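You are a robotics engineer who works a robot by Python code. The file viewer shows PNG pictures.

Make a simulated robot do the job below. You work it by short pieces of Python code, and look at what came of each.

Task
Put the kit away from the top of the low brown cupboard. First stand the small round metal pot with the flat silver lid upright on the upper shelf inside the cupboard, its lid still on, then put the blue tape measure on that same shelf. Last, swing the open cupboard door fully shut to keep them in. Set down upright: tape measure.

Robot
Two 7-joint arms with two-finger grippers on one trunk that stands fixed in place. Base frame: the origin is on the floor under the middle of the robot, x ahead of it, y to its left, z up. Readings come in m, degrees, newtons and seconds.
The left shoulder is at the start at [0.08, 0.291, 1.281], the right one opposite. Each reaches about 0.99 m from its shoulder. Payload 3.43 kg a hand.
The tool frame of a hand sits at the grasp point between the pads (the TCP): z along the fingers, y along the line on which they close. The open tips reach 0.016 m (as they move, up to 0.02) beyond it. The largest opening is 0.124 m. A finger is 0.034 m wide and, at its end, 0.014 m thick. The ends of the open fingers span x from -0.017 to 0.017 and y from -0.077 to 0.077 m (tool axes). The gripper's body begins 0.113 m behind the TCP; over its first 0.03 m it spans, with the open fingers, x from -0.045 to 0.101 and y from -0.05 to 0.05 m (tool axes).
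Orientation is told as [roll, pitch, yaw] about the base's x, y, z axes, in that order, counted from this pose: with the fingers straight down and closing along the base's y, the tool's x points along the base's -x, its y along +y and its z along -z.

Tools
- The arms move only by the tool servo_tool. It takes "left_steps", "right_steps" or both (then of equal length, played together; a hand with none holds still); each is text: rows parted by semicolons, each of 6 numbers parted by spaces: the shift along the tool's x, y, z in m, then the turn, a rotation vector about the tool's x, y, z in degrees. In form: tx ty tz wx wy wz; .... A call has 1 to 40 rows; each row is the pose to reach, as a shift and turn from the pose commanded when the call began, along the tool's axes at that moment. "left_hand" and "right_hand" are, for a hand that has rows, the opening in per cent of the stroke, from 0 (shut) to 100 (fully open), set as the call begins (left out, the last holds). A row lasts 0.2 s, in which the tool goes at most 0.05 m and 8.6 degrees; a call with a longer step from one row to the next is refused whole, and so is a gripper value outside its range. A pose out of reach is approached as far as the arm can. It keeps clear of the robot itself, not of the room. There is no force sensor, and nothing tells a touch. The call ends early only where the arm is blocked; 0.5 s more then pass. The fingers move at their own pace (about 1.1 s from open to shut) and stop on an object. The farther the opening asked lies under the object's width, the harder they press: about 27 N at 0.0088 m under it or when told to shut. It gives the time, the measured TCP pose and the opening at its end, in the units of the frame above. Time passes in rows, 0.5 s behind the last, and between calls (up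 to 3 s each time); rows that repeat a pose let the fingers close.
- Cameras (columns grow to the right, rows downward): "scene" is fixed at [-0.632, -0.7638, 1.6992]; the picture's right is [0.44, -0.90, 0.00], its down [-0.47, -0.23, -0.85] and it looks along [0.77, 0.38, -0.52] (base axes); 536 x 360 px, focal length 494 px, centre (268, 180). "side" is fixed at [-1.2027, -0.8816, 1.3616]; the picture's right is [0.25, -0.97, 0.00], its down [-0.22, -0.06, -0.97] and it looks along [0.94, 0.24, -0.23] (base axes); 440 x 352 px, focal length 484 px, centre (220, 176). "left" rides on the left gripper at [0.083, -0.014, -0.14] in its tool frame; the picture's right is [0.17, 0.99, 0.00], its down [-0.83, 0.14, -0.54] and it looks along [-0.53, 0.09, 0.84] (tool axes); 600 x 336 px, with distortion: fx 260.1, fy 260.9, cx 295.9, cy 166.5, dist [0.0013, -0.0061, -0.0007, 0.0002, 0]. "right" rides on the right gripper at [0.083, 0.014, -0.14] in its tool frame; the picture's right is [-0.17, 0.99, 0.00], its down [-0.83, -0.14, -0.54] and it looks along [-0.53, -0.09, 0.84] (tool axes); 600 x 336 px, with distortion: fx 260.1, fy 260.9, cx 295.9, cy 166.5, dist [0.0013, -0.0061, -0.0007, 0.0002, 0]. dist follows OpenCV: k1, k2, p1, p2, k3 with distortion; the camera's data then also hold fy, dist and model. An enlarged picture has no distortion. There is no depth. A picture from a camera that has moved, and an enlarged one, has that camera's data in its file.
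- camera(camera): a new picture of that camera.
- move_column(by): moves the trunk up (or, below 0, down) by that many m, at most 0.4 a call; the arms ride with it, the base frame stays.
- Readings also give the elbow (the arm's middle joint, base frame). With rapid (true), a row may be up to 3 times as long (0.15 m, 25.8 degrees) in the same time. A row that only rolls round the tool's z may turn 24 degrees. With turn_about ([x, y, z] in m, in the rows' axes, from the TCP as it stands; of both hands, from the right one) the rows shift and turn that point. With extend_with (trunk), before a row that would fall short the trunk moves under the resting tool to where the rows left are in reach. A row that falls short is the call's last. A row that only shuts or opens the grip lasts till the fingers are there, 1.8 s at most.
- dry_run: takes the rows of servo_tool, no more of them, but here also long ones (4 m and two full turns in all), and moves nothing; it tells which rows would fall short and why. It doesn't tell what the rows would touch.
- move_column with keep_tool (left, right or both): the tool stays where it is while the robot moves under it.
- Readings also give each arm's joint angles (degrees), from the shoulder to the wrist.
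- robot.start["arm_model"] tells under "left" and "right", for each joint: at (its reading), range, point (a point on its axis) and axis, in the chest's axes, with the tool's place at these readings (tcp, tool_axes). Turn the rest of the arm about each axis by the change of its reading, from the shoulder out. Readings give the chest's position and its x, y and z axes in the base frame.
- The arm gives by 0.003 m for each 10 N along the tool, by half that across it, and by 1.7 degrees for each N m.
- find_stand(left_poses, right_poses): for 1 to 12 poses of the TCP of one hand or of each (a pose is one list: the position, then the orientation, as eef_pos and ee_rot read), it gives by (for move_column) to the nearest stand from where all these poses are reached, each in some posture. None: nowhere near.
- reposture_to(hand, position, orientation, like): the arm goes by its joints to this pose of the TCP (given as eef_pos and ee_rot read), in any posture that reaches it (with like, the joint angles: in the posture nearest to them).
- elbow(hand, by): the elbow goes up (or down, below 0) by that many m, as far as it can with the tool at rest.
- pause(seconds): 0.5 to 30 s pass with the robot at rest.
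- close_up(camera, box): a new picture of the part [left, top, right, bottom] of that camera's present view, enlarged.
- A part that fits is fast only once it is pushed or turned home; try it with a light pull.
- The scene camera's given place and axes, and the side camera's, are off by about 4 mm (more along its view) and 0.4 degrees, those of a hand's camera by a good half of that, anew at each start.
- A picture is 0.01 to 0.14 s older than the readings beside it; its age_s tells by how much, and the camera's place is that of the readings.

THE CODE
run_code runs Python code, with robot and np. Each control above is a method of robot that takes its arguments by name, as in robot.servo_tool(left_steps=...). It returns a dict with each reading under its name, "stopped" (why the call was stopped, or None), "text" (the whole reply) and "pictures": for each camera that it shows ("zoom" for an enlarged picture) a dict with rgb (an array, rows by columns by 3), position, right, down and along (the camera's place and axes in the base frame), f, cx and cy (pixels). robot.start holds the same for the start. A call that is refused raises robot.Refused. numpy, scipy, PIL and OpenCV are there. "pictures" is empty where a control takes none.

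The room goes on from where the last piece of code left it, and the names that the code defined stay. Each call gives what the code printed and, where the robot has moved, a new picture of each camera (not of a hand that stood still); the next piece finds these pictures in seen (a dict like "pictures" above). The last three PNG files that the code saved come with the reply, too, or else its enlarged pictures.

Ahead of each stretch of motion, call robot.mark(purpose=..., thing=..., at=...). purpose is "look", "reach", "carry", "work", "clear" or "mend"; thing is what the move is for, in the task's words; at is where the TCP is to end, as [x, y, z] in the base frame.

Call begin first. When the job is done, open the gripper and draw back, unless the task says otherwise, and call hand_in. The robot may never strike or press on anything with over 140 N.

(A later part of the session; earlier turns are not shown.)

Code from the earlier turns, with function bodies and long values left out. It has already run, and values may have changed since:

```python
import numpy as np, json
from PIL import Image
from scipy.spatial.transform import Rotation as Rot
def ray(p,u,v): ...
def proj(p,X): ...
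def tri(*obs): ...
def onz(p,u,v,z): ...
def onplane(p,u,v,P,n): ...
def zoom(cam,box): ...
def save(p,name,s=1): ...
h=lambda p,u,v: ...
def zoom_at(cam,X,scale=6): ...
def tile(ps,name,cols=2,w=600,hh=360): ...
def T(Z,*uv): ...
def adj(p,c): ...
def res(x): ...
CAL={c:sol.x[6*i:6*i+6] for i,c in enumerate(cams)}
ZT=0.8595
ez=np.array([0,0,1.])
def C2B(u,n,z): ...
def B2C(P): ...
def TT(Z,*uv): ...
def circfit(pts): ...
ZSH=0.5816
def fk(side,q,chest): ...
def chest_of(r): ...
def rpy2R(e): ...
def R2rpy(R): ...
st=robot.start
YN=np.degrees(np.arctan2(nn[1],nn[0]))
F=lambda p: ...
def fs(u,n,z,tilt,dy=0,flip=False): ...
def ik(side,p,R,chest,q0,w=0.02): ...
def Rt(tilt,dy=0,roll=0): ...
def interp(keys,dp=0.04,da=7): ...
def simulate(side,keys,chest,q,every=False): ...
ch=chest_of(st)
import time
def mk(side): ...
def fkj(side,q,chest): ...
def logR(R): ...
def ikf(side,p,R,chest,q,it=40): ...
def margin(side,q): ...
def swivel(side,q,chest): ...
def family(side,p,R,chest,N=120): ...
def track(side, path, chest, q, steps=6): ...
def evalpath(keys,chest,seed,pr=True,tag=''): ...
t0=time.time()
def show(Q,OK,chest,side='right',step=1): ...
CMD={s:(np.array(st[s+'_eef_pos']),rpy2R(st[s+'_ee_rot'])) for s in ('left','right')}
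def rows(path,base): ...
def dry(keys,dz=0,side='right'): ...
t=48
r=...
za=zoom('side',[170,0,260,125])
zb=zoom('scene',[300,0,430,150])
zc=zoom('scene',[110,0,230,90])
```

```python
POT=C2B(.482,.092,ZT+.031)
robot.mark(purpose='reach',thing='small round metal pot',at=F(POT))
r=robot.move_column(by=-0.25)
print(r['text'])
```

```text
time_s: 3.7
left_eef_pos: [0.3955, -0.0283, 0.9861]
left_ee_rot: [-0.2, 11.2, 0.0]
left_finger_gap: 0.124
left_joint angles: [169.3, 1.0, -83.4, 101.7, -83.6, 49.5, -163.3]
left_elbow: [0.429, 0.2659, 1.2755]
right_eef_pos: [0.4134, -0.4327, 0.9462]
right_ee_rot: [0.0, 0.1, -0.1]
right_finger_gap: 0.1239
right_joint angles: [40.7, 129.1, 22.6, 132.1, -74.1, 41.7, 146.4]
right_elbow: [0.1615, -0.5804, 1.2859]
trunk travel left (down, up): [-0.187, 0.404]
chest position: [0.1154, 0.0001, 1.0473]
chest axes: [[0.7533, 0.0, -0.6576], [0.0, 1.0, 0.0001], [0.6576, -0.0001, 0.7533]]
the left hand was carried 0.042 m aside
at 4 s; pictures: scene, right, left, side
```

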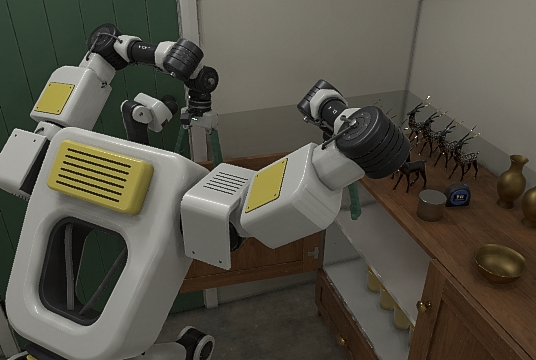

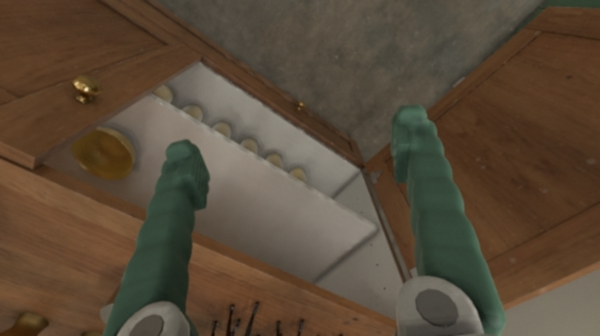

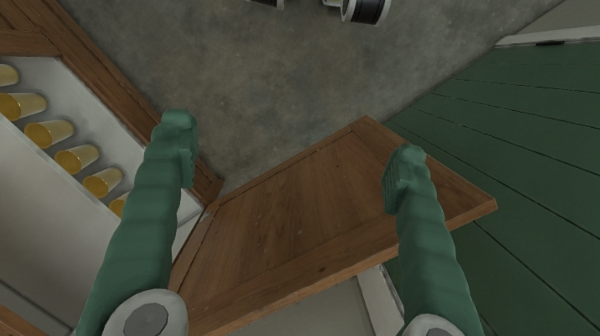

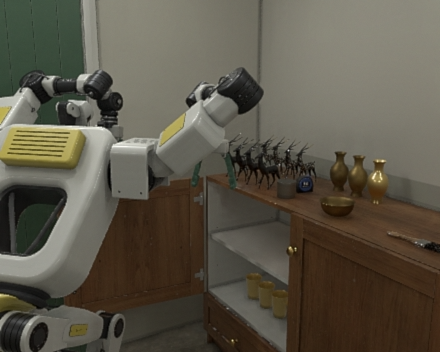

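```python
def upd(r):
    global LAST,CH
    LAST=r;CH=chest_of(r)
upd(r)
for s in ('left','right'):CMD[s]=(np.array(r[s+'_eef_pos']),rpy2R(r[s+'_ee_rot']))
print('shoulder',B2C(fkj('right',r['right_joint angles'],CH)[2][1]))
t=48
keys=[CMD['right'],(C2B(.51,-.03,.965),Rt(t,35)),(C2B(.482,.092,ZT+.032),Rt(t,30)),(C2B(.44,-.07,.915),Rt(t,55)),(C2B(.36,-.07,.66),Rt(t,50)),(C2B(.33,.09,.614),Rt(t,25))]
print(dry(keys[1:])['text'])
Q,OK=track('right',interp(keys),CH,r['right_joint angles'],2);show(Q,OK,CH)
Q,OK=track('right',interp(keys),CH,r['right_joint angles'],0);show(Q,OK,CH)
```

```text
shoulder [ 0.5654 -0.5189  1.0341]
every row is in reach
0 True [ 47. 128.  17. 132. -73.  37. 145.] m 11 tcp [ 0.47 -0.2   0.95] wr [ 0.49 -0.21  1.19] el [ 0.77 -0.3   1.28]
1 True [ 53. 126.  11. 133. -71.  31. 144.] m 11 tcp [ 0.48 -0.17  0.95] wr [ 0.51 -0.21  1.19] el [ 0.79 -0.31  1.27]
2 True [ 59. 125.   4. 133. -69.  26. 143.] m 11 tcp [ 0.48 -0.15  0.95] wr [ 0.53 -0.21  1.19] el [ 0.81 -0.32  1.25]
3 True [ 65. 124.  -3. 133. -66.  20. 141.] m 11 tcp [ 0.49 -0.12  0.96] wr [ 0.55 -0.2   1.18] el [ 0.83 -0.33  1.24]
4 True [ 71. 123. -10. 133. -63.  14. 139.] m 11 tcp [ 0.49 -0.1   0.96] wr [ 0.57 -0.2   1.17] el [ 0.85 -0.34  1.23]
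5 True [ 77. 123. -19. 133. -58.   9. 137.] m 11 tcp [ 0.5  -0.08  0.96] wr [ 0.58 -0.19  1.16] el [ 0.86 -0.35  1.22]
6 True [ 85. 120. -26. 133. -57.   3. 134.] m 11 tcp [ 0.5  -0.05  0.96] wr [ 0.6  -0.19  1.14] el [ 0.88 -0.35  1.19]
7 True [ 93. 119. -36. 132. -53.  -3. 130.] m 12 tcp [ 0.51 -0.03  0.97] wr [ 0.61 -0.18  1.13] el [ 0.89 -0.36  1.16]
8 True [ 88. 115. -36. 128. -51.  -7. 128.] m 16 tcp [0.5  0.   0.95] wr [ 0.6  -0.15  1.11] el [ 0.88 -0.33  1.15]
9 True [ 82. 113. -34. 123. -48.  -9. 126.] m 21 tcp [0.5  0.03 0.93] wr [ 0.59 -0.12  1.09] el [ 0.87 -0.31  1.15]
10 True [ 75. 109. -31. 119. -46. -12. 124.] m 25 tcp [0.49 0.06 0.91] wr [ 0.58 -0.09  1.07] el [ 0.85 -0.28  1.14]
11 True [ 67. 105. -25. 113. -46. -13. 122.] m 31 tcp [0.48 0.09 0.89] wr [ 0.57 -0.07  1.06] el [ 0.84 -0.26  1.13]
12 True [ 74. 108. -32. 118. -44. -11. 120.] m 26 tcp [0.47 0.06 0.9 ] wr [ 0.58 -0.09  1.06] el [ 0.85 -0.28  1.13]
13 True [ 81. 109. -37. 122. -43.  -8. 119.] m 22 tcp [0.47 0.03 0.9 ] wr [ 0.58 -0.11  1.06] el [ 0.86 -0.29  1.13]
14 True [ 87. 111. -41. 127. -43.  -6. 117.] m 17 tcp [ 0.46 -0.01  0.91] wr [ 0.59 -0.13  1.07] el [ 0.87 -0.31  1.13]
15 True [ 92. 112. -44. 130. -44.  -3. 115.] m 14 tcp [ 0.45 -0.04  0.91] wr [ 0.59 -0.15  1.07] el [ 0.88 -0.32  1.13]
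16 True [ 98. 113. -46. 134. -45.   0. 113.] m 10 tcp [ 0.44 -0.07  0.92] wr [ 0.59 -0.17  1.08] el [ 0.89 -0.33  1.12]
17 True [100. 109. -54. 135. -43.  -7. 112.] m 9 tcp [ 0.43 -0.07  0.88] wr [ 0.58 -0.18  1.04] el [ 0.88 -0.31  1.1 ]
18 True [103. 106. -62. 135. -40. -13. 110.] m 9 tcp [ 0.42 -0.07  0.84] wr [ 0.56 -0.18  1.01] el [ 0.88 -0.29  1.08]
19 True [104. 103. -70. 134. -36. -19. 107.] m 10 tcp [ 0.41 -0.07  0.81] wr [ 0.55 -0.18  0.97] el [ 0.87 -0.28  1.07]
20 True [106.  99. -79. 133. -30. -24. 103.] m 11 tcp [ 0.39 -0.07  0.77] wr [ 0.54 -0.18  0.93] el [ 0.85 -0.26  1.05]
21 True [ 99.  96. -80. 131. -23. -28. 100.] m 13 tcp [ 0.38 -0.07  0.73] wr [ 0.53 -0.18  0.9 ] el [ 0.84 -0.25  1.04]
22 True [ 93.  92. -80. 128. -16. -32.  96.] m 16 tcp [ 0.37 -0.07  0.7 ] wr [ 0.51 -0.19  0.86] el [ 0.82 -0.23  1.02]
23 True [ 86.  87. -80. 125.  -9. -34.  92.] m 19 tcp [ 0.36 -0.07  0.66] wr [ 0.5  -0.19  0.82] el [ 0.81 -0.22  1.  ]
24 True [ 84.  83. -75. 121. -12. -37.  96.] m 23 tcp [ 0.35 -0.04  0.65] wr [ 0.48 -0.17  0.81] el [ 0.79 -0.21  0.98]
25 True [ 82.  80. -70. 115. -16. -39.  99.] m 29 tcp [ 0.35 -0.01  0.64] wr [ 0.47 -0.15  0.81] el [ 0.78 -0.2   0.97]
26 True [ 81.  75. -66. 110. -19. -41. 102.] m 34 tcp [0.34 0.03 0.63] wr [ 0.45 -0.12  0.8 ] el [ 0.76 -0.2   0.95]
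27 True [ 79.  71. -61. 104. -23. -43. 103.] m 40 tcp [0.34 0.06 0.62] wr [ 0.43 -0.1   0.79] el [ 0.74 -0.19  0.92]
28 True [ 78.  66. -56.  97. -25. -45. 103.] m 47 tcp [0.33 0.09 0.61] wr [ 0.41 -0.07  0.78] el [ 0.72 -0.19  0.9 ]
0 True [ 45. 125.  20. 132. -76.  36. 145.] m 8 tcp [ 0.47 -0.2   0.95] wr [ 0.49 -0.21  1.19] el [ 0.77 -0.29  1.27]
1 True [ 50. 121.  17. 133. -78.  31. 144.] m 6 tcp [ 0.48 -0.17  0.95] wr [ 0.51 -0.21  1.19] el [ 0.8  -0.29  1.24]
2 True [ 56. 117.  14. 133. -80.  25. 142.] m 4 tcp [ 0.48 -0.15  0.95] wr [ 0.53 -0.21  1.19] el [ 0.82 -0.29  1.22]
3 True [ 63. 112.   9. 133. -82.  19. 140.] m 2 tcp [ 0.49 -0.12  0.96] wr [ 0.55 -0.2   1.18] el [ 0.83 -0.29  1.18]
4 True [ 74. 107.   1. 133. -84.  12. 138.] m 0 tcp [ 0.49 -0.1   0.96] wr [ 0.57 -0.2   1.17] el [ 0.85 -0.28  1.15]
5 True [ 90. 104. -14. 133. -84.   6. 135.] m 0 tcp [ 0.5  -0.08  0.96] wr [ 0.58 -0.19  1.16] el [ 0.86 -0.29  1.11]
6 True [103. 107. -29. 132. -77.   1. 132.] m 7 tcp [ 0.5  -0.05  0.96] wr [ 0.6  -0.19  1.14] el [ 0.88 -0.3   1.1 ]
7 True [108. 111. -40. 132. -66.  -4. 129.] m 12 tcp [ 0.51 -0.03  0.96] wr [ 0.61 -0.18  1.13] el [ 0.89 -0.33  1.1 ]
8 True [106. 108. -43. 127. -64.  -8. 126.] m 17 tcp [0.5  0.   0.95] wr [ 0.6  -0.15  1.11] el [ 0.88 -0.31  1.1 ]
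9 True [104. 104. -45. 123. -62. -12. 124.] m 21 tcp [0.5  0.03 0.93] wr [ 0.59 -0.12  1.09] el [ 0.87 -0.29  1.09]
10 True [102. 100. -47. 118. -60. -15. 121.] m 24 tcp [0.49 0.06 0.91] wr [ 0.58 -0.09  1.07] el [ 0.86 -0.27  1.08]
11 True [101.  97. -48. 112. -58. -17. 118.] m 26 tcp [0.48 0.09 0.89] wr [ 0.57 -0.07  1.06] el [ 0.84 -0.25  1.06]
12 True [101. 100. -49. 117. -56. -14. 117.] m 27 tcp [0.47 0.06 0.9 ] wr [ 0.58 -0.09  1.06] el [ 0.85 -0.27  1.07]
13 True [102. 103. -49. 122. -54. -10. 116.] m 22 tcp [0.47 0.03 0.9 ] wr [ 0.58 -0.11  1.06] el [ 0.87 -0.28  1.08]
14 True [103. 106. -50. 126. -52.  -7. 115.] m 18 tcp [ 0.46 -0.01  0.91] wr [ 0.59 -0.13  1.07] el [ 0.87 -0.29  1.09]
15 True [104. 108. -50. 130. -51.  -4. 114.] m 14 tcp [ 0.45 -0.04  0.91] wr [ 0.59 -0.15  1.07] el [ 0.88 -0.31  1.1 ]
16 True [105. 110. -50. 134. -50.  -0. 113.] m 10 tcp [ 0.44 -0.07  0.91] wr [ 0.59 -0.17  1.08] el [ 0.89 -0.32  1.1 ]
17 True [104. 108. -56. 135. -45.  -7. 112.] m 9 tcp [ 0.43 -0.07  0.88] wr [ 0.58 -0.18  1.04] el [ 0.88 -0.31  1.09]
18 True [102. 106. -62. 135. -40. -13. 110.] m 9 tcp [ 0.42 -0.07  0.84] wr [ 0.56 -0.18  1.01] el [ 0.88 -0.29  1.09]
19 True [100. 103. -67. 134. -35. -19. 107.] m 10 tcp [ 0.41 -0.07  0.81] wr [ 0.55 -0.18  0.97] el [ 0.86 -0.28  1.07]
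20 True [ 98. 100. -72. 133. -29. -24. 104.] m 11 tcp [ 0.39 -0.07  0.77] wr [ 0.54 -0.18  0.93] el [ 0.85 -0.26  1.06]
21 True [ 95.  96. -76. 131. -22. -28. 100.] m 13 tcp [ 0.38 -0.07  0.73] wr [ 0.53 -0.18  0.9 ] el [ 0.84 -0.25  1.04]
22 True [ 92.  92. -80. 128. -16. -32.  96.] m 16 tcp [ 0.37 -0.07  0.7 ] wr [ 0.51 -0.19  0.86] el [ 0.82 -0.23  1.02]
23 True [ 90.  87. -83. 125.  -9. -34.  92.] m 19 tcp [ 0.36 -0.07  0.66] wr [ 0.5  -0.19  0.82] el [ 0.81 -0.22  1.  ]
24 True [ 91.  84. -82. 121. -12. -37.  96.] m 23 tcp [ 0.35 -0.04  0.65] wr [ 0.48 -0.17  0.81] el [ 0.79 -0.21  0.99]
25 True [ 92.  80. -81. 115. -14. -39. 100.] m 29 tcp [ 0.35 -0.01  0.64] wr [ 0.47 -0.15  0.81] el [ 0.77 -0.2   0.98]
26 True [ 93.  76. -80. 110. -17. -41. 104.] m 34 tcp [0.34 0.03 0.63] wr [ 0.45 -0.12  0.8 ] el [ 0.75 -0.19  0.96]
27 True [ 94.  72. -80. 104. -20. -42. 108.] m 40 tcp [0.34 0.06 0.62] wr [ 0.43 -0.1   0.79] el [ 0.73 -0.18  0.95]
28 True [ 95.  68. -79.  97. -23. -43. 111.] m 47 tcp [0.33 0.09 0.61] wr [ 0.41 -0.07  0.78] el [ 0.71 -0.17  0.94]
at 4 s; pictures: scene, side
```

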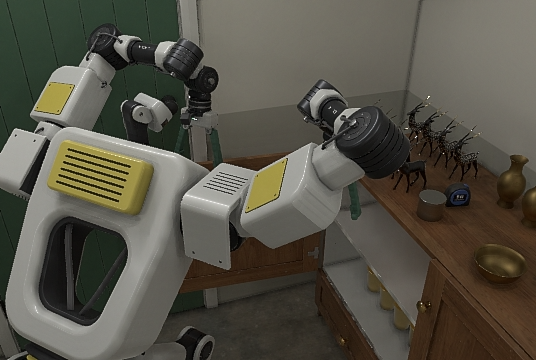

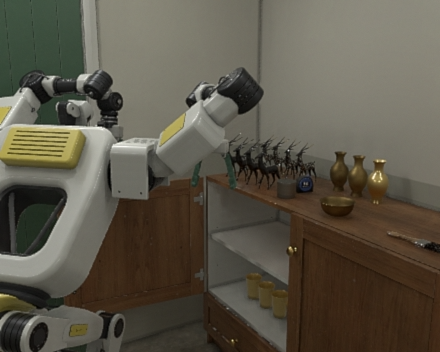

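```python
from scipy.interpolate import PchipInterpolator, CubicSpline
def K(u,n,z,tilt,dy):return np.array([u,n,z,tilt,dy],float)
def pose(k):return C2B(*k[:3]),Rt(k[3],k[4])
def smooth(keys,v=0.04,w=7.,ease=(2,3)):
    # keys: arrays (u,n,z,tilt,yaw); a smooth curve through them, eased at both ends
    keys=np.array(keys);d=np.diff(keys,axis=0)
    s=np.r_[0,np.cumsum(np.sqrt((d[:,:3]**2).sum(1)+((d[:,3:]*v/w*.5)**2).sum(1)))]
    f=PchipInterpolator(s,keys);ss=np.linspace(0,s[-1],400);ks=f(ss);ps=[pose(k) for k in ks]
    c=np.r_[0,np.cumsum([max(np.linalg.norm(b[0]-a[0])/v,np.degrees(np.linalg.norm(logR(a[1].T@b[1])))/w) for a,b in zip(ps[:-1],ps[1:])])]
    n=1
    while True:
        sp=np.array([min(1,(i+1)/(ease[0]+1),(n-i)/(ease[1]+1)) for i in range(n)])
        if sp.sum()>=c[-1]:break
        n+=1
    tt=np.cumsum(sp)/sp.sum()*c[-1]
    return [f(np.interp(x,c,ss)) for x in tt]
def run(ks,hand=None,check=True,**kw):
    global KR
    path=[pose(k) for k in ks];txt=rows(path,CMD['right'])
    if check:
        d=robot.dry_run(right_steps=txt)
        if 'every row is in reach' not in d['text']:print('NOT RUN',d['text']);return None
    if hand is not None:kw['right_hand']=hand
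    r=robot.servo_tool(right_steps=txt,**kw);upd(r)
    CMD['right']=path[-1];KR=np.array(ks[-1])
    p=np.array(r['right_eef_pos']);R=rpy2R(r['right_ee_rot'])
    print('rows',len(ks),'stopped',r['stopped'],'tcp',B2C(p),'err',B2C(p)-B2C(path[-1][0]),'rot err',np.degrees(logR(R@path[-1][1].T)),'gap',r['right_finger_gap'])
    print('q',r['right_joint angles'],'elbow',B2C(r['right_elbow']),'chest',r['chest position'])
    ex=[l for l in r['text'].split('\n') if ':' not in l]
    if ex:print(ex)
    return r
KR=K(*B2C(CMD['right'][0]),0,-YN)
TILT=48
kg=K(.482,.092,ZT+.031,TILT,30)
def back(k,d):
    p,R=pose(k);o=k.copy();o[:3]=B2C(p-d*R[:,2]);return o
kp=back(kg,.095);print(KR,kp)
ks=smooth([KR,K(.50,-.07,.972,30,36),kp])
robot.mark(purpose='reach',thing='small round metal pot',at=F(pose(kg)[0]))
r=run(ks)
```

```text
[ 0.4646 -0.219   0.9462  0.     45.2   ] [ 0.5173  0.0309  0.9541 48.     30.    ]
rows 10 stopped None tcp [0.5161 0.0305 0.9531] err [-0.0012 -0.0004 -0.001 ] rot err [-0.1939  0.0521  0.0771] gap 0.1239
q [85.4, 114.0, -32.5, 123.0, -53.4, -7.1, 127.9] elbow [ 0.8754 -0.3198  1.1504] chest [0.1139, -0.0002, 1.047]
at 6 s; pictures: scene, right, side
```

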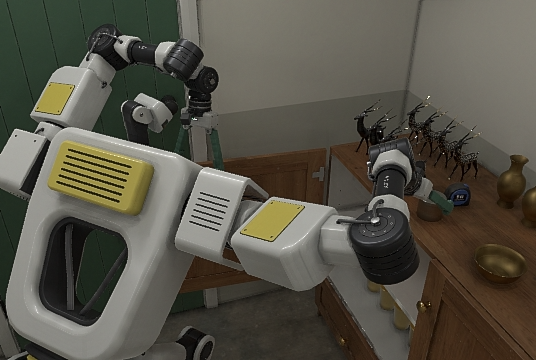

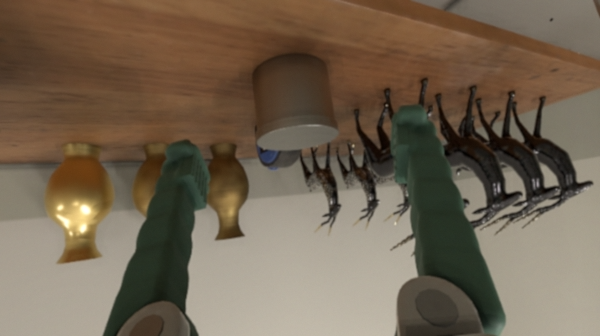

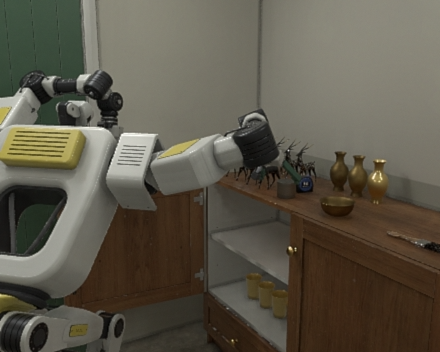

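```python
from PIL import ImageDraw
def overlay(p,curves,name,s=2):
    im=Image.fromarray(p['rgb'].astype(np.uint8));im=im.resize((im.width*s,im.height*s),Image.LANCZOS);d=ImageDraw.Draw(im)
    for c in curves:
        uv=(proj(p,np.array(c))+.5)*s-.5
        d.line([tuple(x) for x in uv],fill=(255,0,0),width=1)
    im.save(name)
def circ(u,n,z,r):return [C2B(u+r*np.cos(a),n+r*np.sin(a),z) for a in np.linspace(0,2*np.pi,60)]
zp=adj(zoom('right',[190,40,400,180]),CAL['right'])
overlay(zp,[circ(.482,.092,ZT,.0365),circ(.482,.092,ZT+.064,.0372)],'a.png')
save(zp,'b.png',2)
```

```text
at 6 s; pictures: a.png, b.png
```

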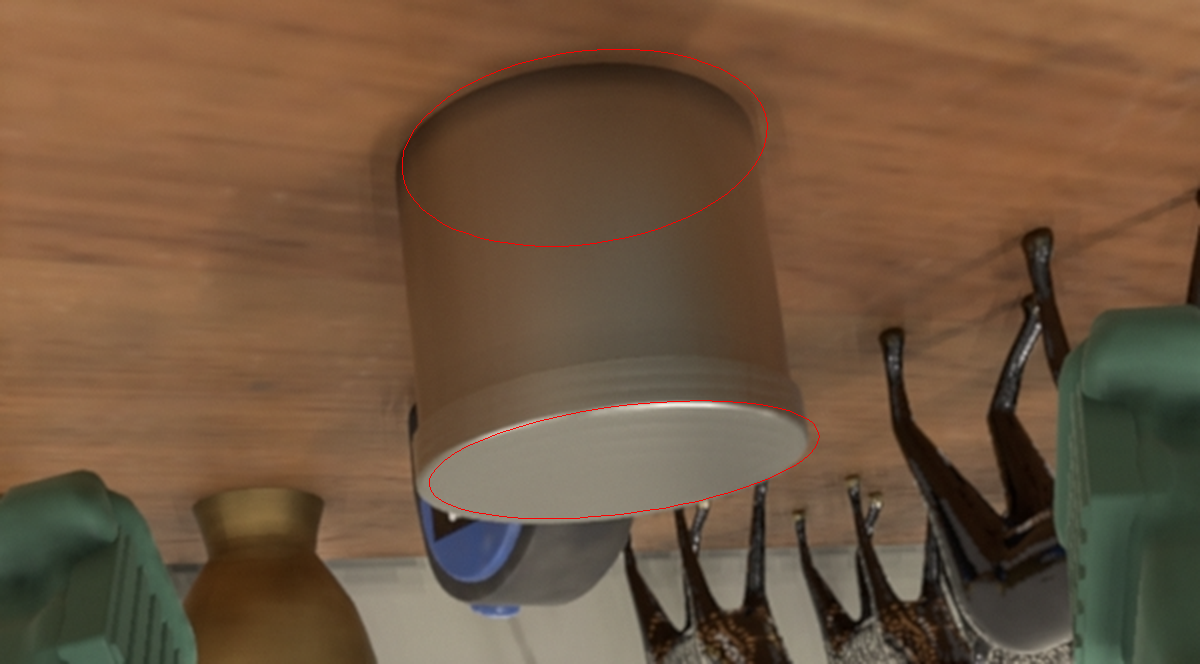

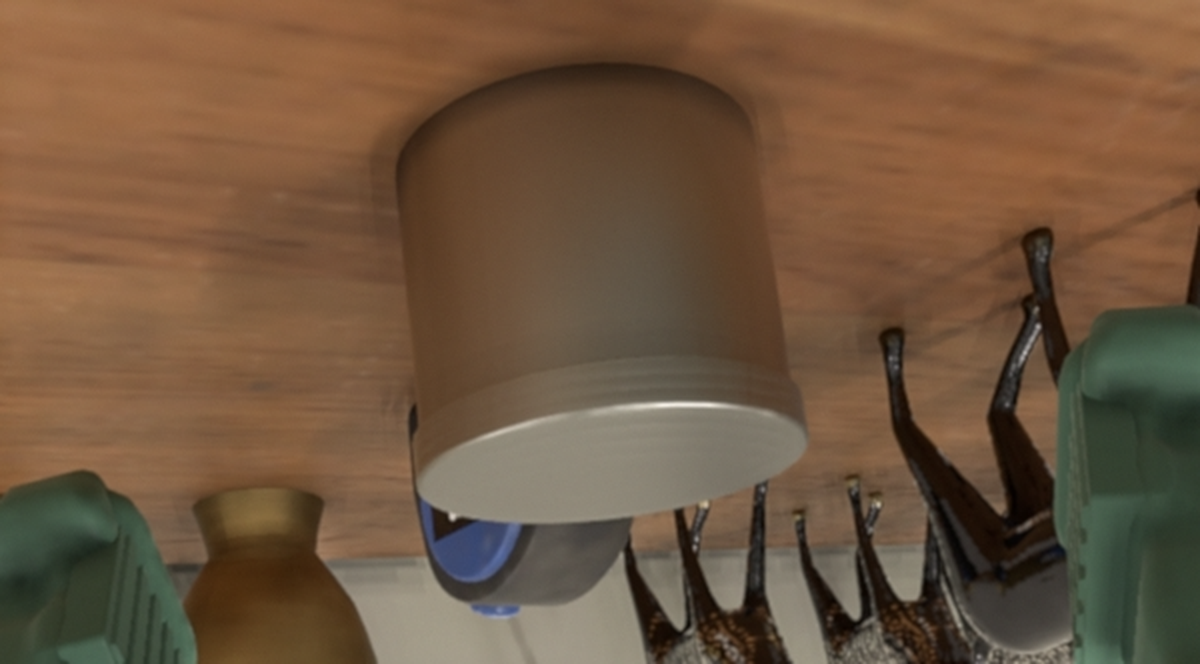

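```python
kg=K(.4838,.093,ZT+.033,TILT,30)
r=run(smooth([KR,kg],v=.03,ease=(1,3)),hand=88)
r=run([kg],hand=0)
```

```text
rows 6 stopped None tcp [0.4834 0.0929 0.8934] err [-0.0004 -0.0001  0.0009] rot err [ 0.0498 -0.3245  0.049 ] gap 0.1087
q [78.2, 101.3, -31.0, 112.5, -51.1, -14.6, 119.6] elbow [ 0.8452 -0.2589  1.0955] chest [0.1139, -0.0003, 1.047]
rows 1 stopped None tcp [0.4834 0.0925 0.8937] err [-0.0004 -0.0005  0.0012] rot err [-0.0406 -0.4035  0.0745] gap 0.077
q [78.2, 101.4, -31.0, 112.6, -51.0, -14.7, 119.7] elbow [ 0.8429 -0.2592  1.0953] chest [0.1138, -0.0002, 1.047]
at 9 s; pictures: scene, right, side
```

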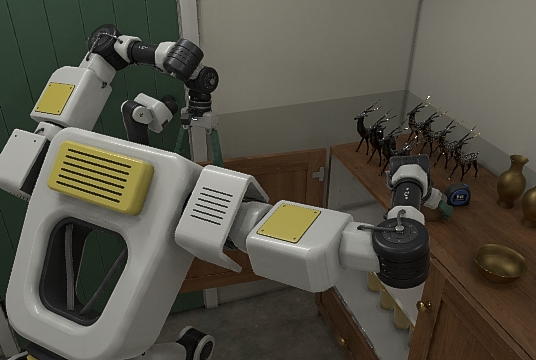

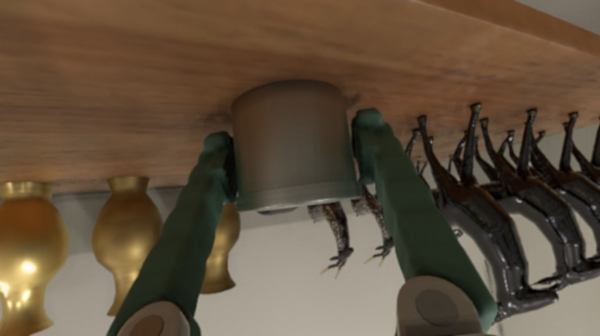

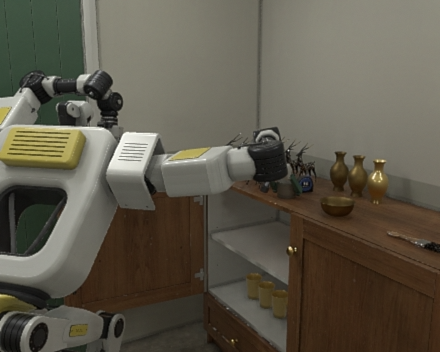

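```python
zp=adj(zoom('right',[180,70,420,230]),CAL['right']);save(zp,'a.png',2)
zq=zoom('side',[255,160,325,216]);save(zq,'b.png',2)
overlay(zp,[circ(.4838,.093,ZT,.0365),circ(.4838,.093,ZT+.064,.0372),circ(.4838,.093,ZT+.055,.0372)],'c.png')
```

```text
at 9 s; pictures: a.png, b.png, c.png
```

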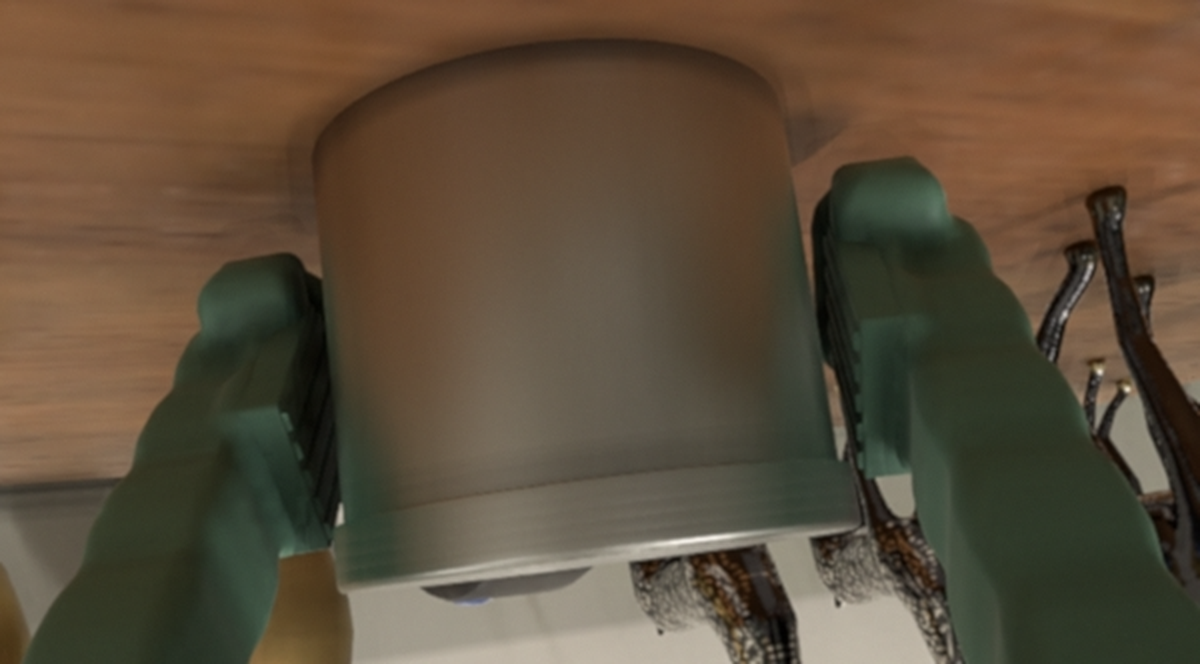

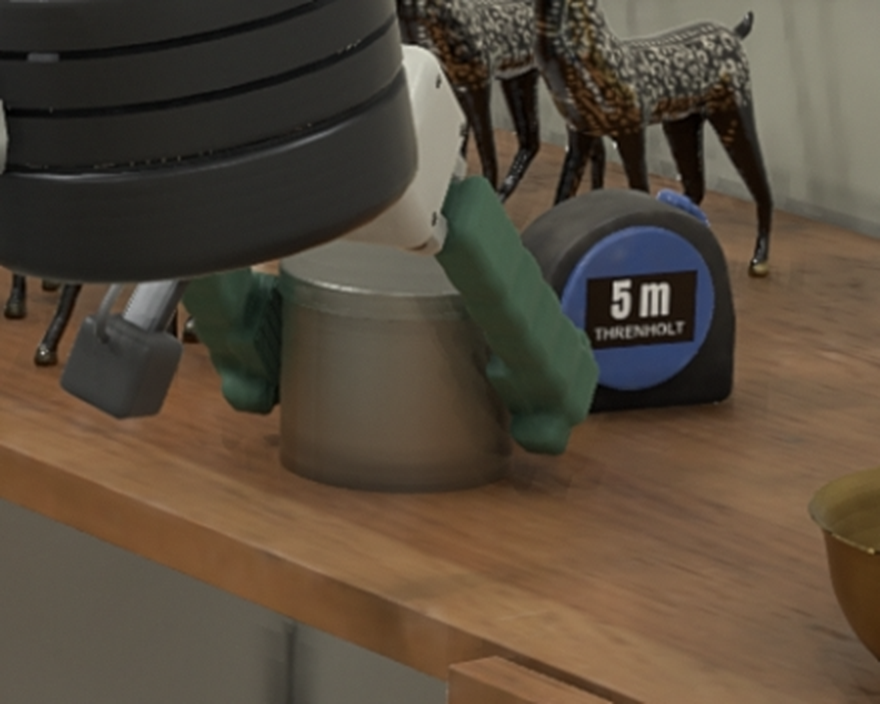

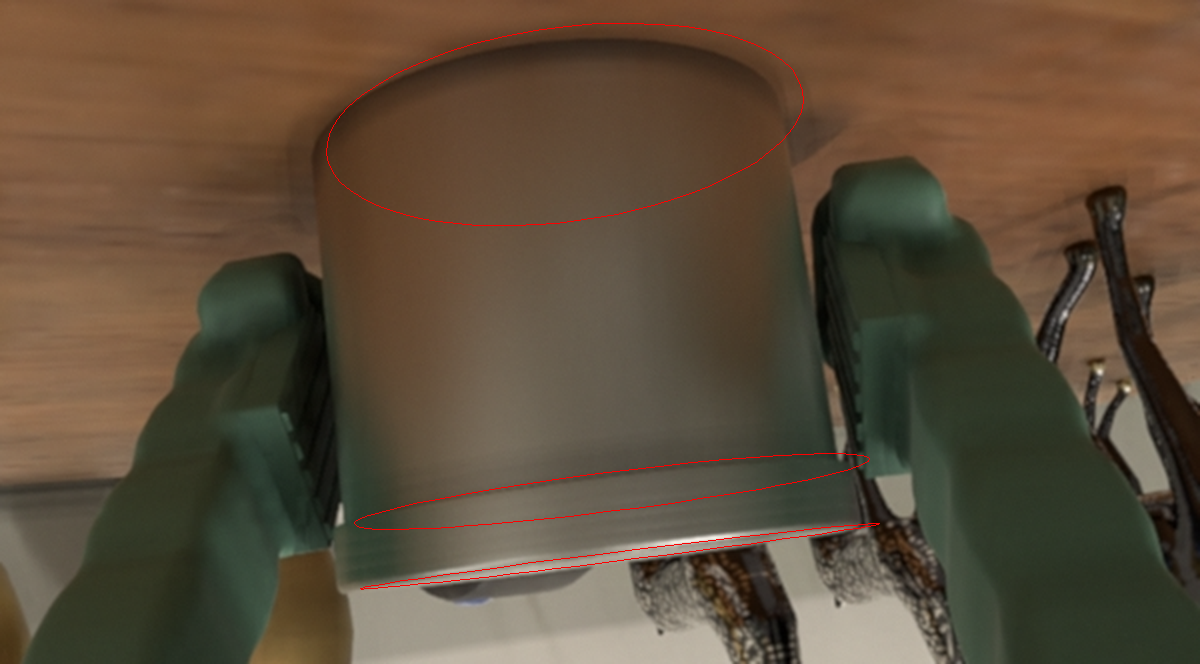

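```python
pT=np.array(LAST['right_eef_pos']);RT=rpy2R(LAST['right_ee_rot'])
def tool_on_y(p,u,v,y):
    P=onplane(p,u/2-.25,v/2-.25,pT+RT[:,1]*y,RT[:,1]);return RT.T@(P-pT),P[2]-ZT
def tool_on_x(p,u,v,x):
    P=onplane(p,u/2-.25,v/2-.25,pT+RT[:,0]*x,RT[:,0]);return RT.T@(P-pT),round(P[2]-ZT,4)
print('rear top', tool_on_x(zp,865,476,-.016),tool_on_x(zp,332,545,-.016))
print('rear low', tool_on_x(zp,862,320,.016),tool_on_x(zp,283,412,.016))
print('tip low', tool_on_x(zp,840,168,.016),tool_on_x(zp,297,256,.016),tool_on_x(zp,912,157,.016))
print('tri tip',B2C(tri(h(zp,255,258),h(adj(zq,CAL['side']),545,453))[0]),B2C(tri(h(zp,880,159),h(adj(zq,CAL['side']),252,412))[0]))
print('tri rear low',[ (RT.T@(P-pT),e) for P,e in [tri(h(zp,283,412),h(adj(zq,CAL['side']),490,372))]])
# lid lower edge and top at the nearest side
for uv in [(600,478),(600,556),(600,42)]:
    o,d=ray(zp,uv[0]/2,uv[1]/2);c=C2B(.4855,.0935,0);a=d[:2]@d[:2];b=2*d[:2]@(o-c)[:2];cc=(o-c)[:2]@(o-c)[:2]-.037**2
    s=(-b-np.sqrt(b*b-4*a*cc))/2/a;print(uv,(o+s*d)[2]-ZT)
zp2=adj(zoom('right',[320,95,420,200]),CAL['right']);save(zp2,'a.png',2)
zp3=adj(zoom('right',[180,120,280,225]),CAL['right']);save(zp3,'b.png',2)
```

```text
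rear top (array([-0.016 ,  0.0359, -0.0163]), np.float64(0.057)) (array([-0.016 , -0.0427, -0.0163]), np.float64(0.0569))
rear low (array([ 0.016 ,  0.0339, -0.0275]), np.float64(0.0406)) (array([ 0.016 , -0.0367, -0.0299]), np.float64(0.042))
tip low (array([0.016 , 0.0407, 0.0198]), np.float64(0.0091)) (array([ 0.016 , -0.0461,  0.0182]), np.float64(0.0101)) (array([0.016 , 0.0516, 0.0197]), np.float64(0.0092))
tri tip [0.5288 0.1151 0.8717] [0.4501 0.0627 0.8736]
tri rear low [(array([ 0.0108, -0.04  , -0.0224]), [0.0007, 0.0007])]
(600, 478) 0.055581469449398235
(600, 556) 0.06426356598251703
(600, 42) 0.0027256877908291566
at 9 s; pictures: a.png, b.png
```

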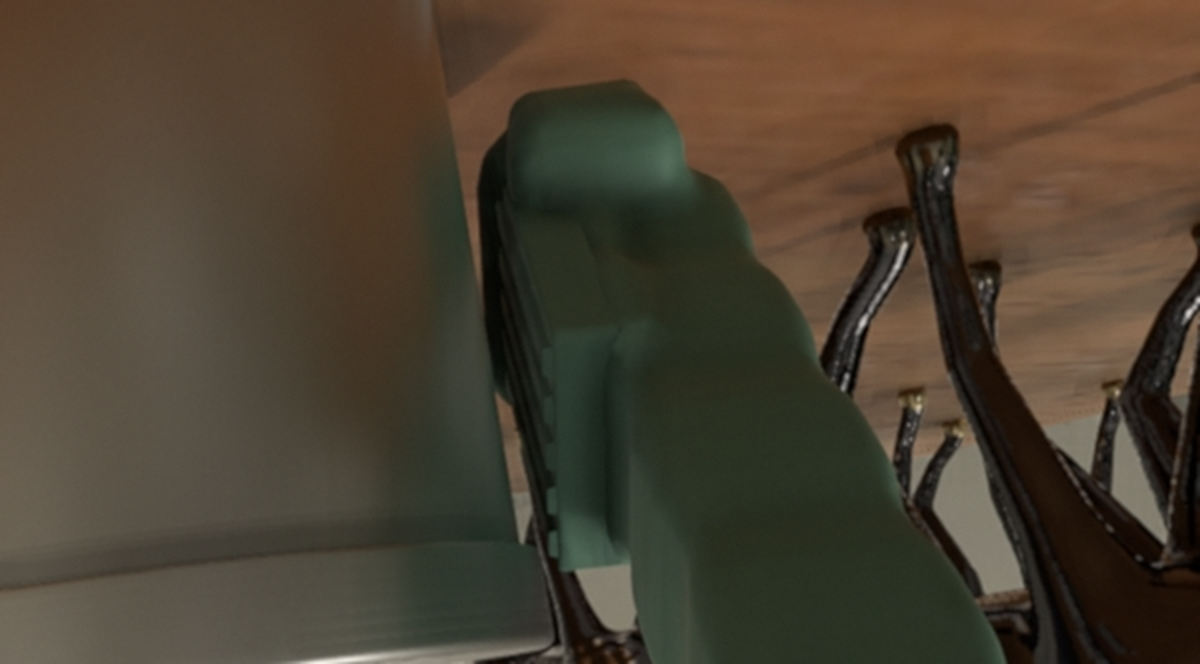

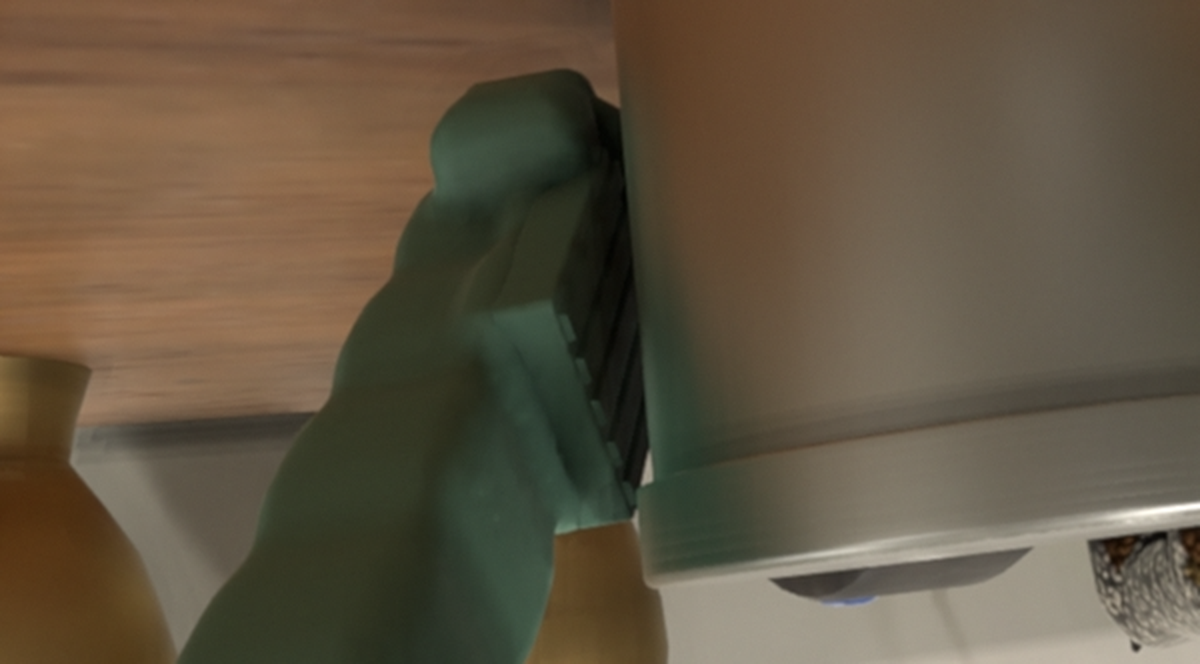

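```python
kg2=K(.4838+.0022,.093-.0018,ZT+.0268,TILT,30)
robot.mark(purpose='mend',thing='small round metal pot',at=F(pose(kg2)[0]))
r=run([kg,kg2],hand=72)
r=run([kg2],hand=0)
zp=adj(zoom('right',[180,70,420,230]),CAL['right']);save(zp,'a.png',2)
zq=zoom('side',[255,160,325,216]);save(zq,'b.png',2)
```

```text
rows 2 stopped None tcp [0.4865 0.0917 0.8885] err [0.0005 0.0005 0.0022] rot err [-0.0406 -0.4035  0.0745] gap 0.0891
q [78.2, 102.1, -32.8, 113.1, -49.2, -14.9, 119.8] elbow [ 0.8443 -0.2611  1.0989] chest [0.1137, -0.0002, 1.047]
rows 1 stopped None tcp [0.4866 0.0916 0.8886] err [0.0006 0.0004 0.0023] rot err [-0.0668 -0.5     0.0746] gap 0.0708
q [78.2, 102.1, -32.7, 113.1, -49.2, -14.9, 119.7] elbow [ 0.8443 -0.2611  1.0989] chest [0.1138, -0.0002, 1.047]
at 11 s; pictures: scene, right, side, a.png, b.png
```

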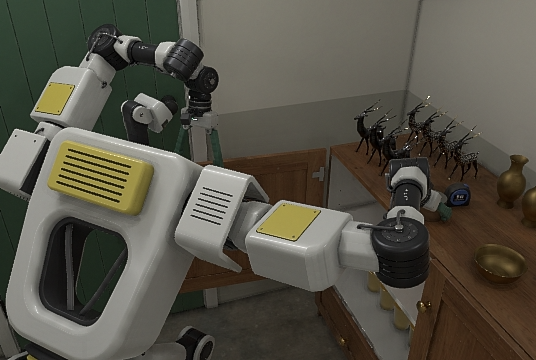

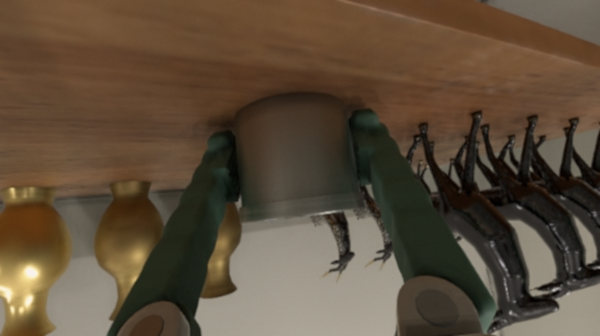

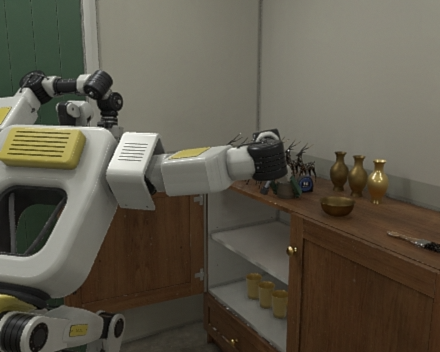

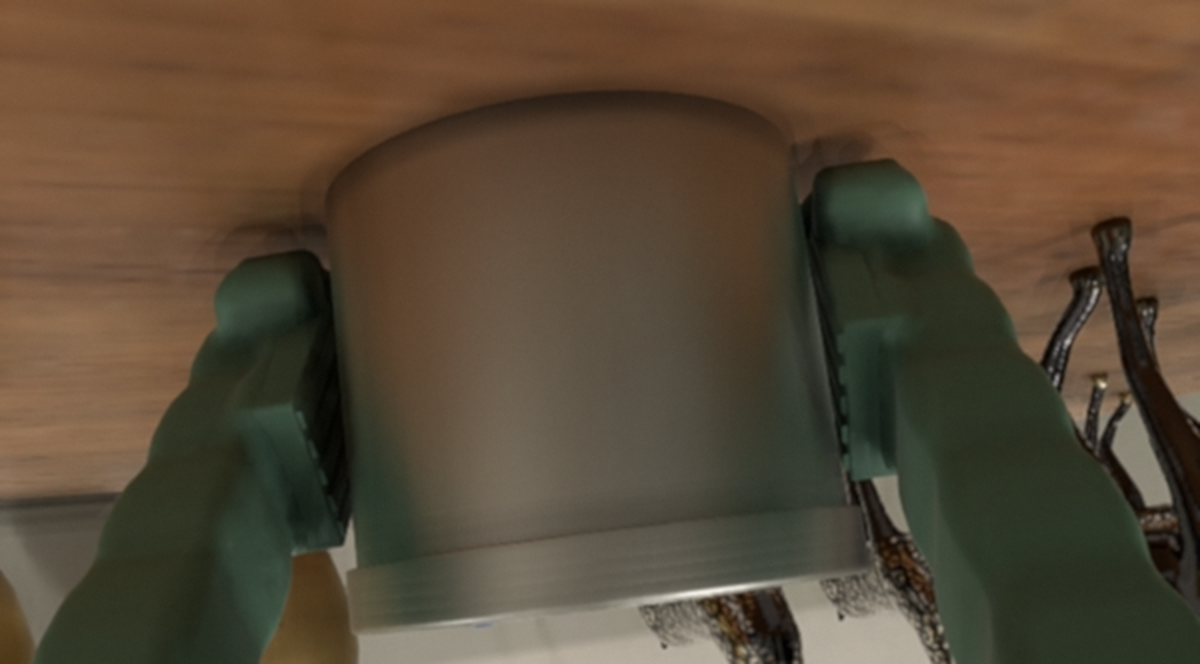

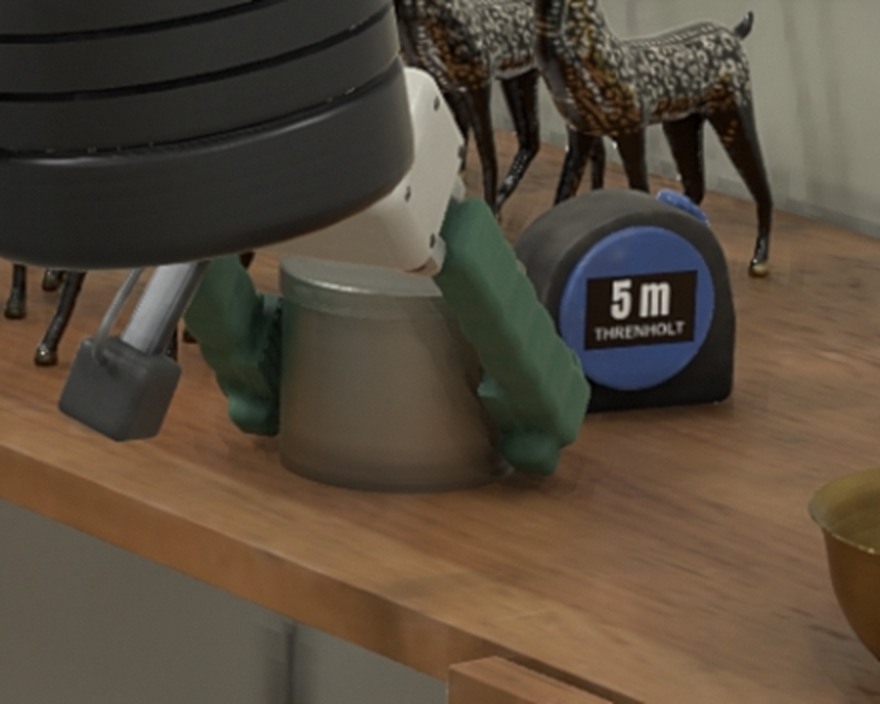

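```python
BOX={'top':([0,0,.8427],[1.31,.42,.8595]),'shelf':([.018,.01,.564],[1.29,.40,ZSH]),'rdoor':([.652,-.02,.285],[1.31,0,.8585]),'knob':([.665,-.055,.71],[.705,-.02,.752]),
 'side':([0,0,.1],[.018,.42,.86]),'deer':([.05,.04,.86],[.368,.38,1.045]),'bowlT':([.67,.025,.86],[.83,.18,.915]),'bowlS':([.61,.09,ZSH],[.78,.26,.64]),'odoor':([-.06,-.67,.285],[.02,-.02,.8585])}
def bdist(P,b):
    lo,hi=map(np.array,b);d=np.maximum(np.maximum(lo-P,P-hi),0);return np.linalg.norm(d,axis=-1)
def grid(xs,ys,zs):return np.array([[x,y,z] for x in xs for y in ys for z in zs])
def handpts(gap):
    g=gap/2
    f=[[x,s*(g+(0.036-g)*(0.0-z)/.11*(z<0)+o),z] for x in(-.017,.017) for s in(-1,1) for o in(0,.016) for z in np.linspace(-.11,.018,9)]
    return np.r_[f,grid((-.03,0,.03),(-.05,0,.05),(-.113,-.13,-.16)),grid((.07,.101),(0,.03),(-.113,-.135,-.15))]
def clear(ks,gap,obj=None,q=None,skip=()):
    H=handpts(gap);out={}
    path=[pose(k) for k in ks]
    Q,OK=track('right',path,CH,LAST['right_joint angles'] if q is None else q,1)
    for i,(p,R) in enumerate(path):
        P=fkj('right',Q[i],CH)[2]
        parts={'hand':(B2C(p+H@R.T),0),'wrist':(B2C(np.linspace(P[5],p-R[:,2]*.16,5)),.042),'fore':(B2C(np.linspace(P[5],P[3],12)),.055),'elbow':(B2C(P[3:4]),.09)}
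        if obj is not None:parts['obj']=(B2C(p+obj@R.T),0)
        for a,(X_,rad) in parts.items():
            for b in BOX:
                if b in skip:continue
                d=bdist(X_,BOX[b]).min()-rad
                if d<out.get((a,b),(9,))[0]:out[(a,b)]=(round(d,3),i)
    print('n',len(ks),'ik',OK.all(),'margin',round(min(margin('right',x) for x in Q)),{k:v for k,v in out.items() if v[0]<.05})
    return Q
pT=np.array(LAST['right_eef_pos']);RT=rpy2R(LAST['right_ee_rot'])
potpts=(np.array(circ(.4845,.0935,ZT,.037)[::4]+circ(.4845,.0935,ZT+.064,.0375)[::4]+circ(.4845,.0935,ZT+.03,.0375)[::4])-pT)@RT
HP=pT[2]-ZT;print(HP)
kpl=K(.31,.092,ZSH+HP,TILT,22)
keys=[KR,K(.482,.078,.912,TILT,32),K(.452,-.05,.918,TILT,52),K(.425,-.09,.86,TILT,56),K(.36,-.08,.70,TILT,48),K(.33,0,.64,TILT,35),kpl+[0,0,.014,0,0]]
ks=smooth(keys,v=.038,ease=(3,3))
Q=clear(ks[2:],.073,potpts)
print(np.array(ks))
```

```text
0.029099999999999904
n 18 ik True margin 7 {('hand', 'top'): (np.float64(0.031), 0), ('hand', 'shelf'): (np.float64(0.018), 17), ('fore', 'top'): (np.float64(0.039), 17), ('obj', 'top'): (np.float64(0.026), 0), ('obj', 'shelf'): (np.float64(0.014), 17)}
[[ 0.485   0.0882  0.8948 48.     30.4471]
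 [ 0.4826  0.0802  0.9108 48.     31.6584]
 [ 0.4766  0.0542  0.9147 48.     35.8444]
 [ 0.4696  0.0185  0.9167 48.     41.7287]
 [ 0.462  -0.017   0.9177 48.     47.3993]
 [ 0.4513 -0.0517  0.9179 48.     52.1866]
 [ 0.439  -0.0768  0.8959 48.     54.7557]
 [ 0.4269 -0.0897  0.8644 48.     55.9715]
 [ 0.4128 -0.0896  0.831  48.     55.6049]
 [ 0.3994 -0.0885  0.7972 48.     54.4537]
 [ 0.3862 -0.0866  0.7634 48.     52.763 ]
 [ 0.3728 -0.0839  0.7297 48.     50.559 ]
 [ 0.3585 -0.0792  0.6967 48.     47.6397]
 [ 0.3467 -0.058   0.6702 48.     43.5416]
 [ 0.3377 -0.0283  0.6514 48.     39.1348]
 [ 0.3287  0.0045  0.6387 48.     34.3146]
 [ 0.3202  0.0388  0.6303 48.     29.3077]
 [ 0.3147  0.0652  0.6262 48.     25.6294]
 [ 0.3115  0.083   0.6249 48.     23.2039]
 [ 0.31    0.092   0.6247 48.     22.    ]]
at 11 s; pictures: none, as the robot has not moved
```

```python
robot.mark(purpose='carry',thing='small round metal pot',at=F(pose(kpl)[0]))
r=run(ks)
zp=adj(zoom('right',[180,70,420,230]),CAL['right']);save(zp,'a.png',2)
zq=adj(zoom_at('side',pose(kpl)[0],4),CAL['side']);save(zq,'b.png',2)
```

```text
rows 20 stopped None tcp [0.3084 0.094  0.6255] err [-0.0016  0.002   0.0008] rot err [-0.1403 -0.1574 -0.1744] gap 0.0708
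q [86.3, 63.0, -62.1, 95.6, -29.8, -49.1, 109.4] elbow [ 0.6914 -0.1786  0.9026] chest [0.1153, 0.0004, 1.0458]
at 16 s; pictures: scene, right, side, a.png, b.png
```

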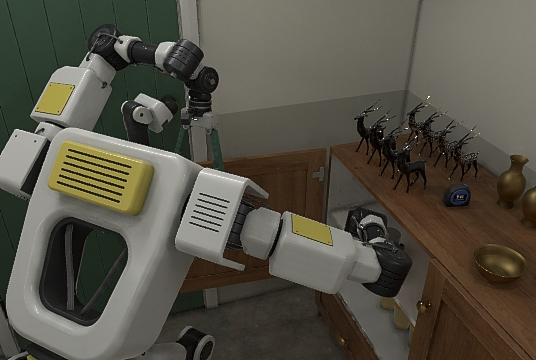

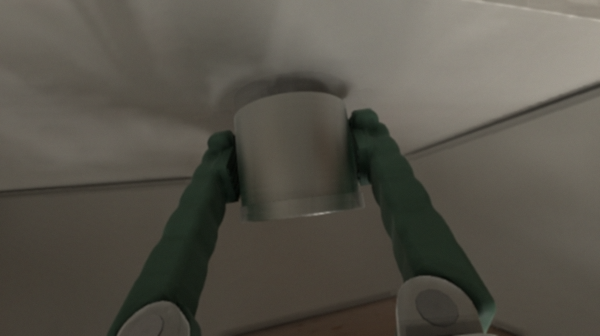

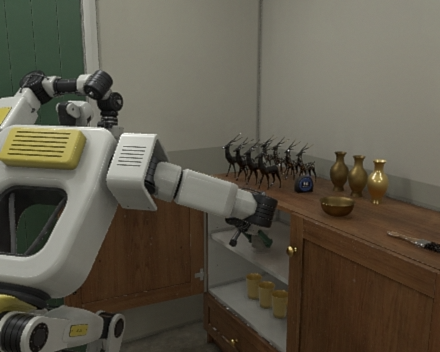

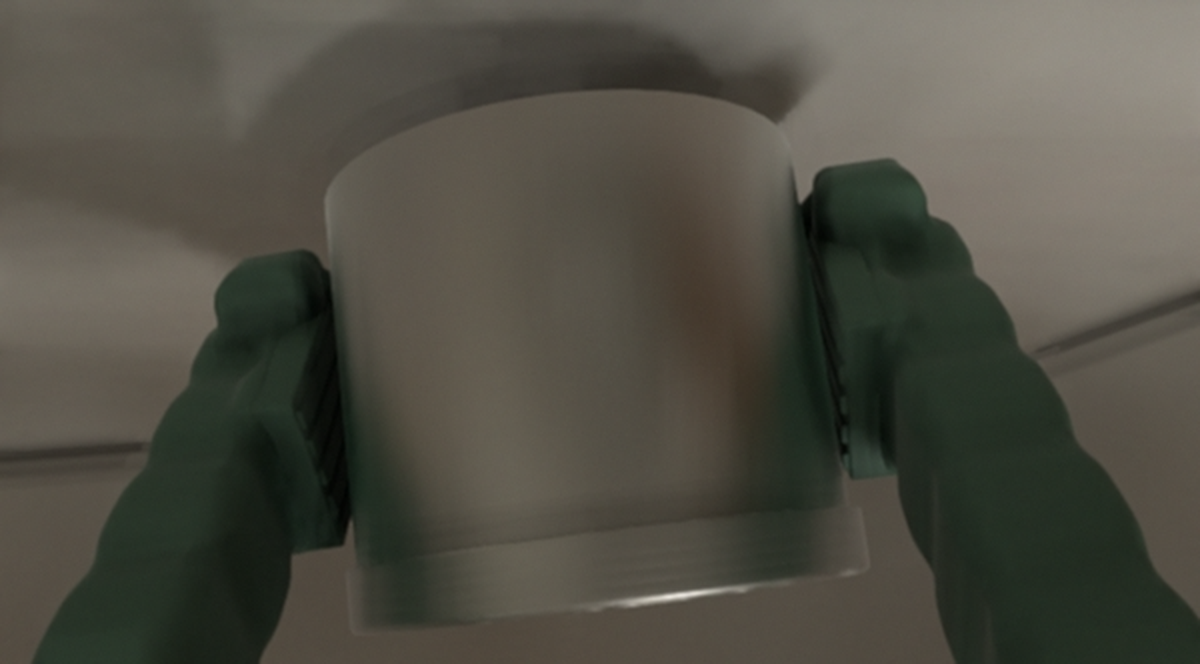

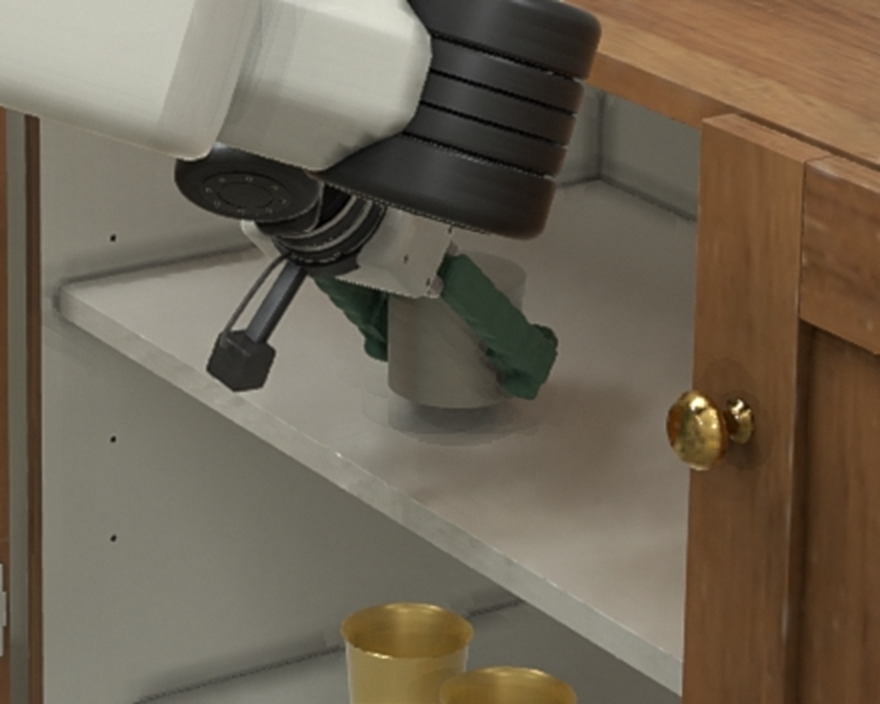

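```python
kd=kpl+[0,0,-.002,0,0]
r=run([KR+(kd-KR)*f for f in (.5,.85,1)])
zp=adj(zoom('right',[180,70,420,230]),CAL['right']);save(zp,'a.png',2)
zq=adj(zoom_at('side',pose(kpl)[0],6),CAL['side']);save(zq,'b.png',2)
```

```text
rows 3 stopped None tcp [0.3078 0.0913 0.6099] err [-0.0022 -0.0007  0.0012] rot err [-0.1184 -0.2756 -0.1   ] gap 0.0708
q [85.1, 62.2, -63.1, 94.3, -26.2, -48.7, 107.3] elbow [ 0.6865 -0.1773  0.8951] chest [0.1152, 0.0004, 1.0458]
at 17 s; pictures: scene, right, side, a.png, b.png
```

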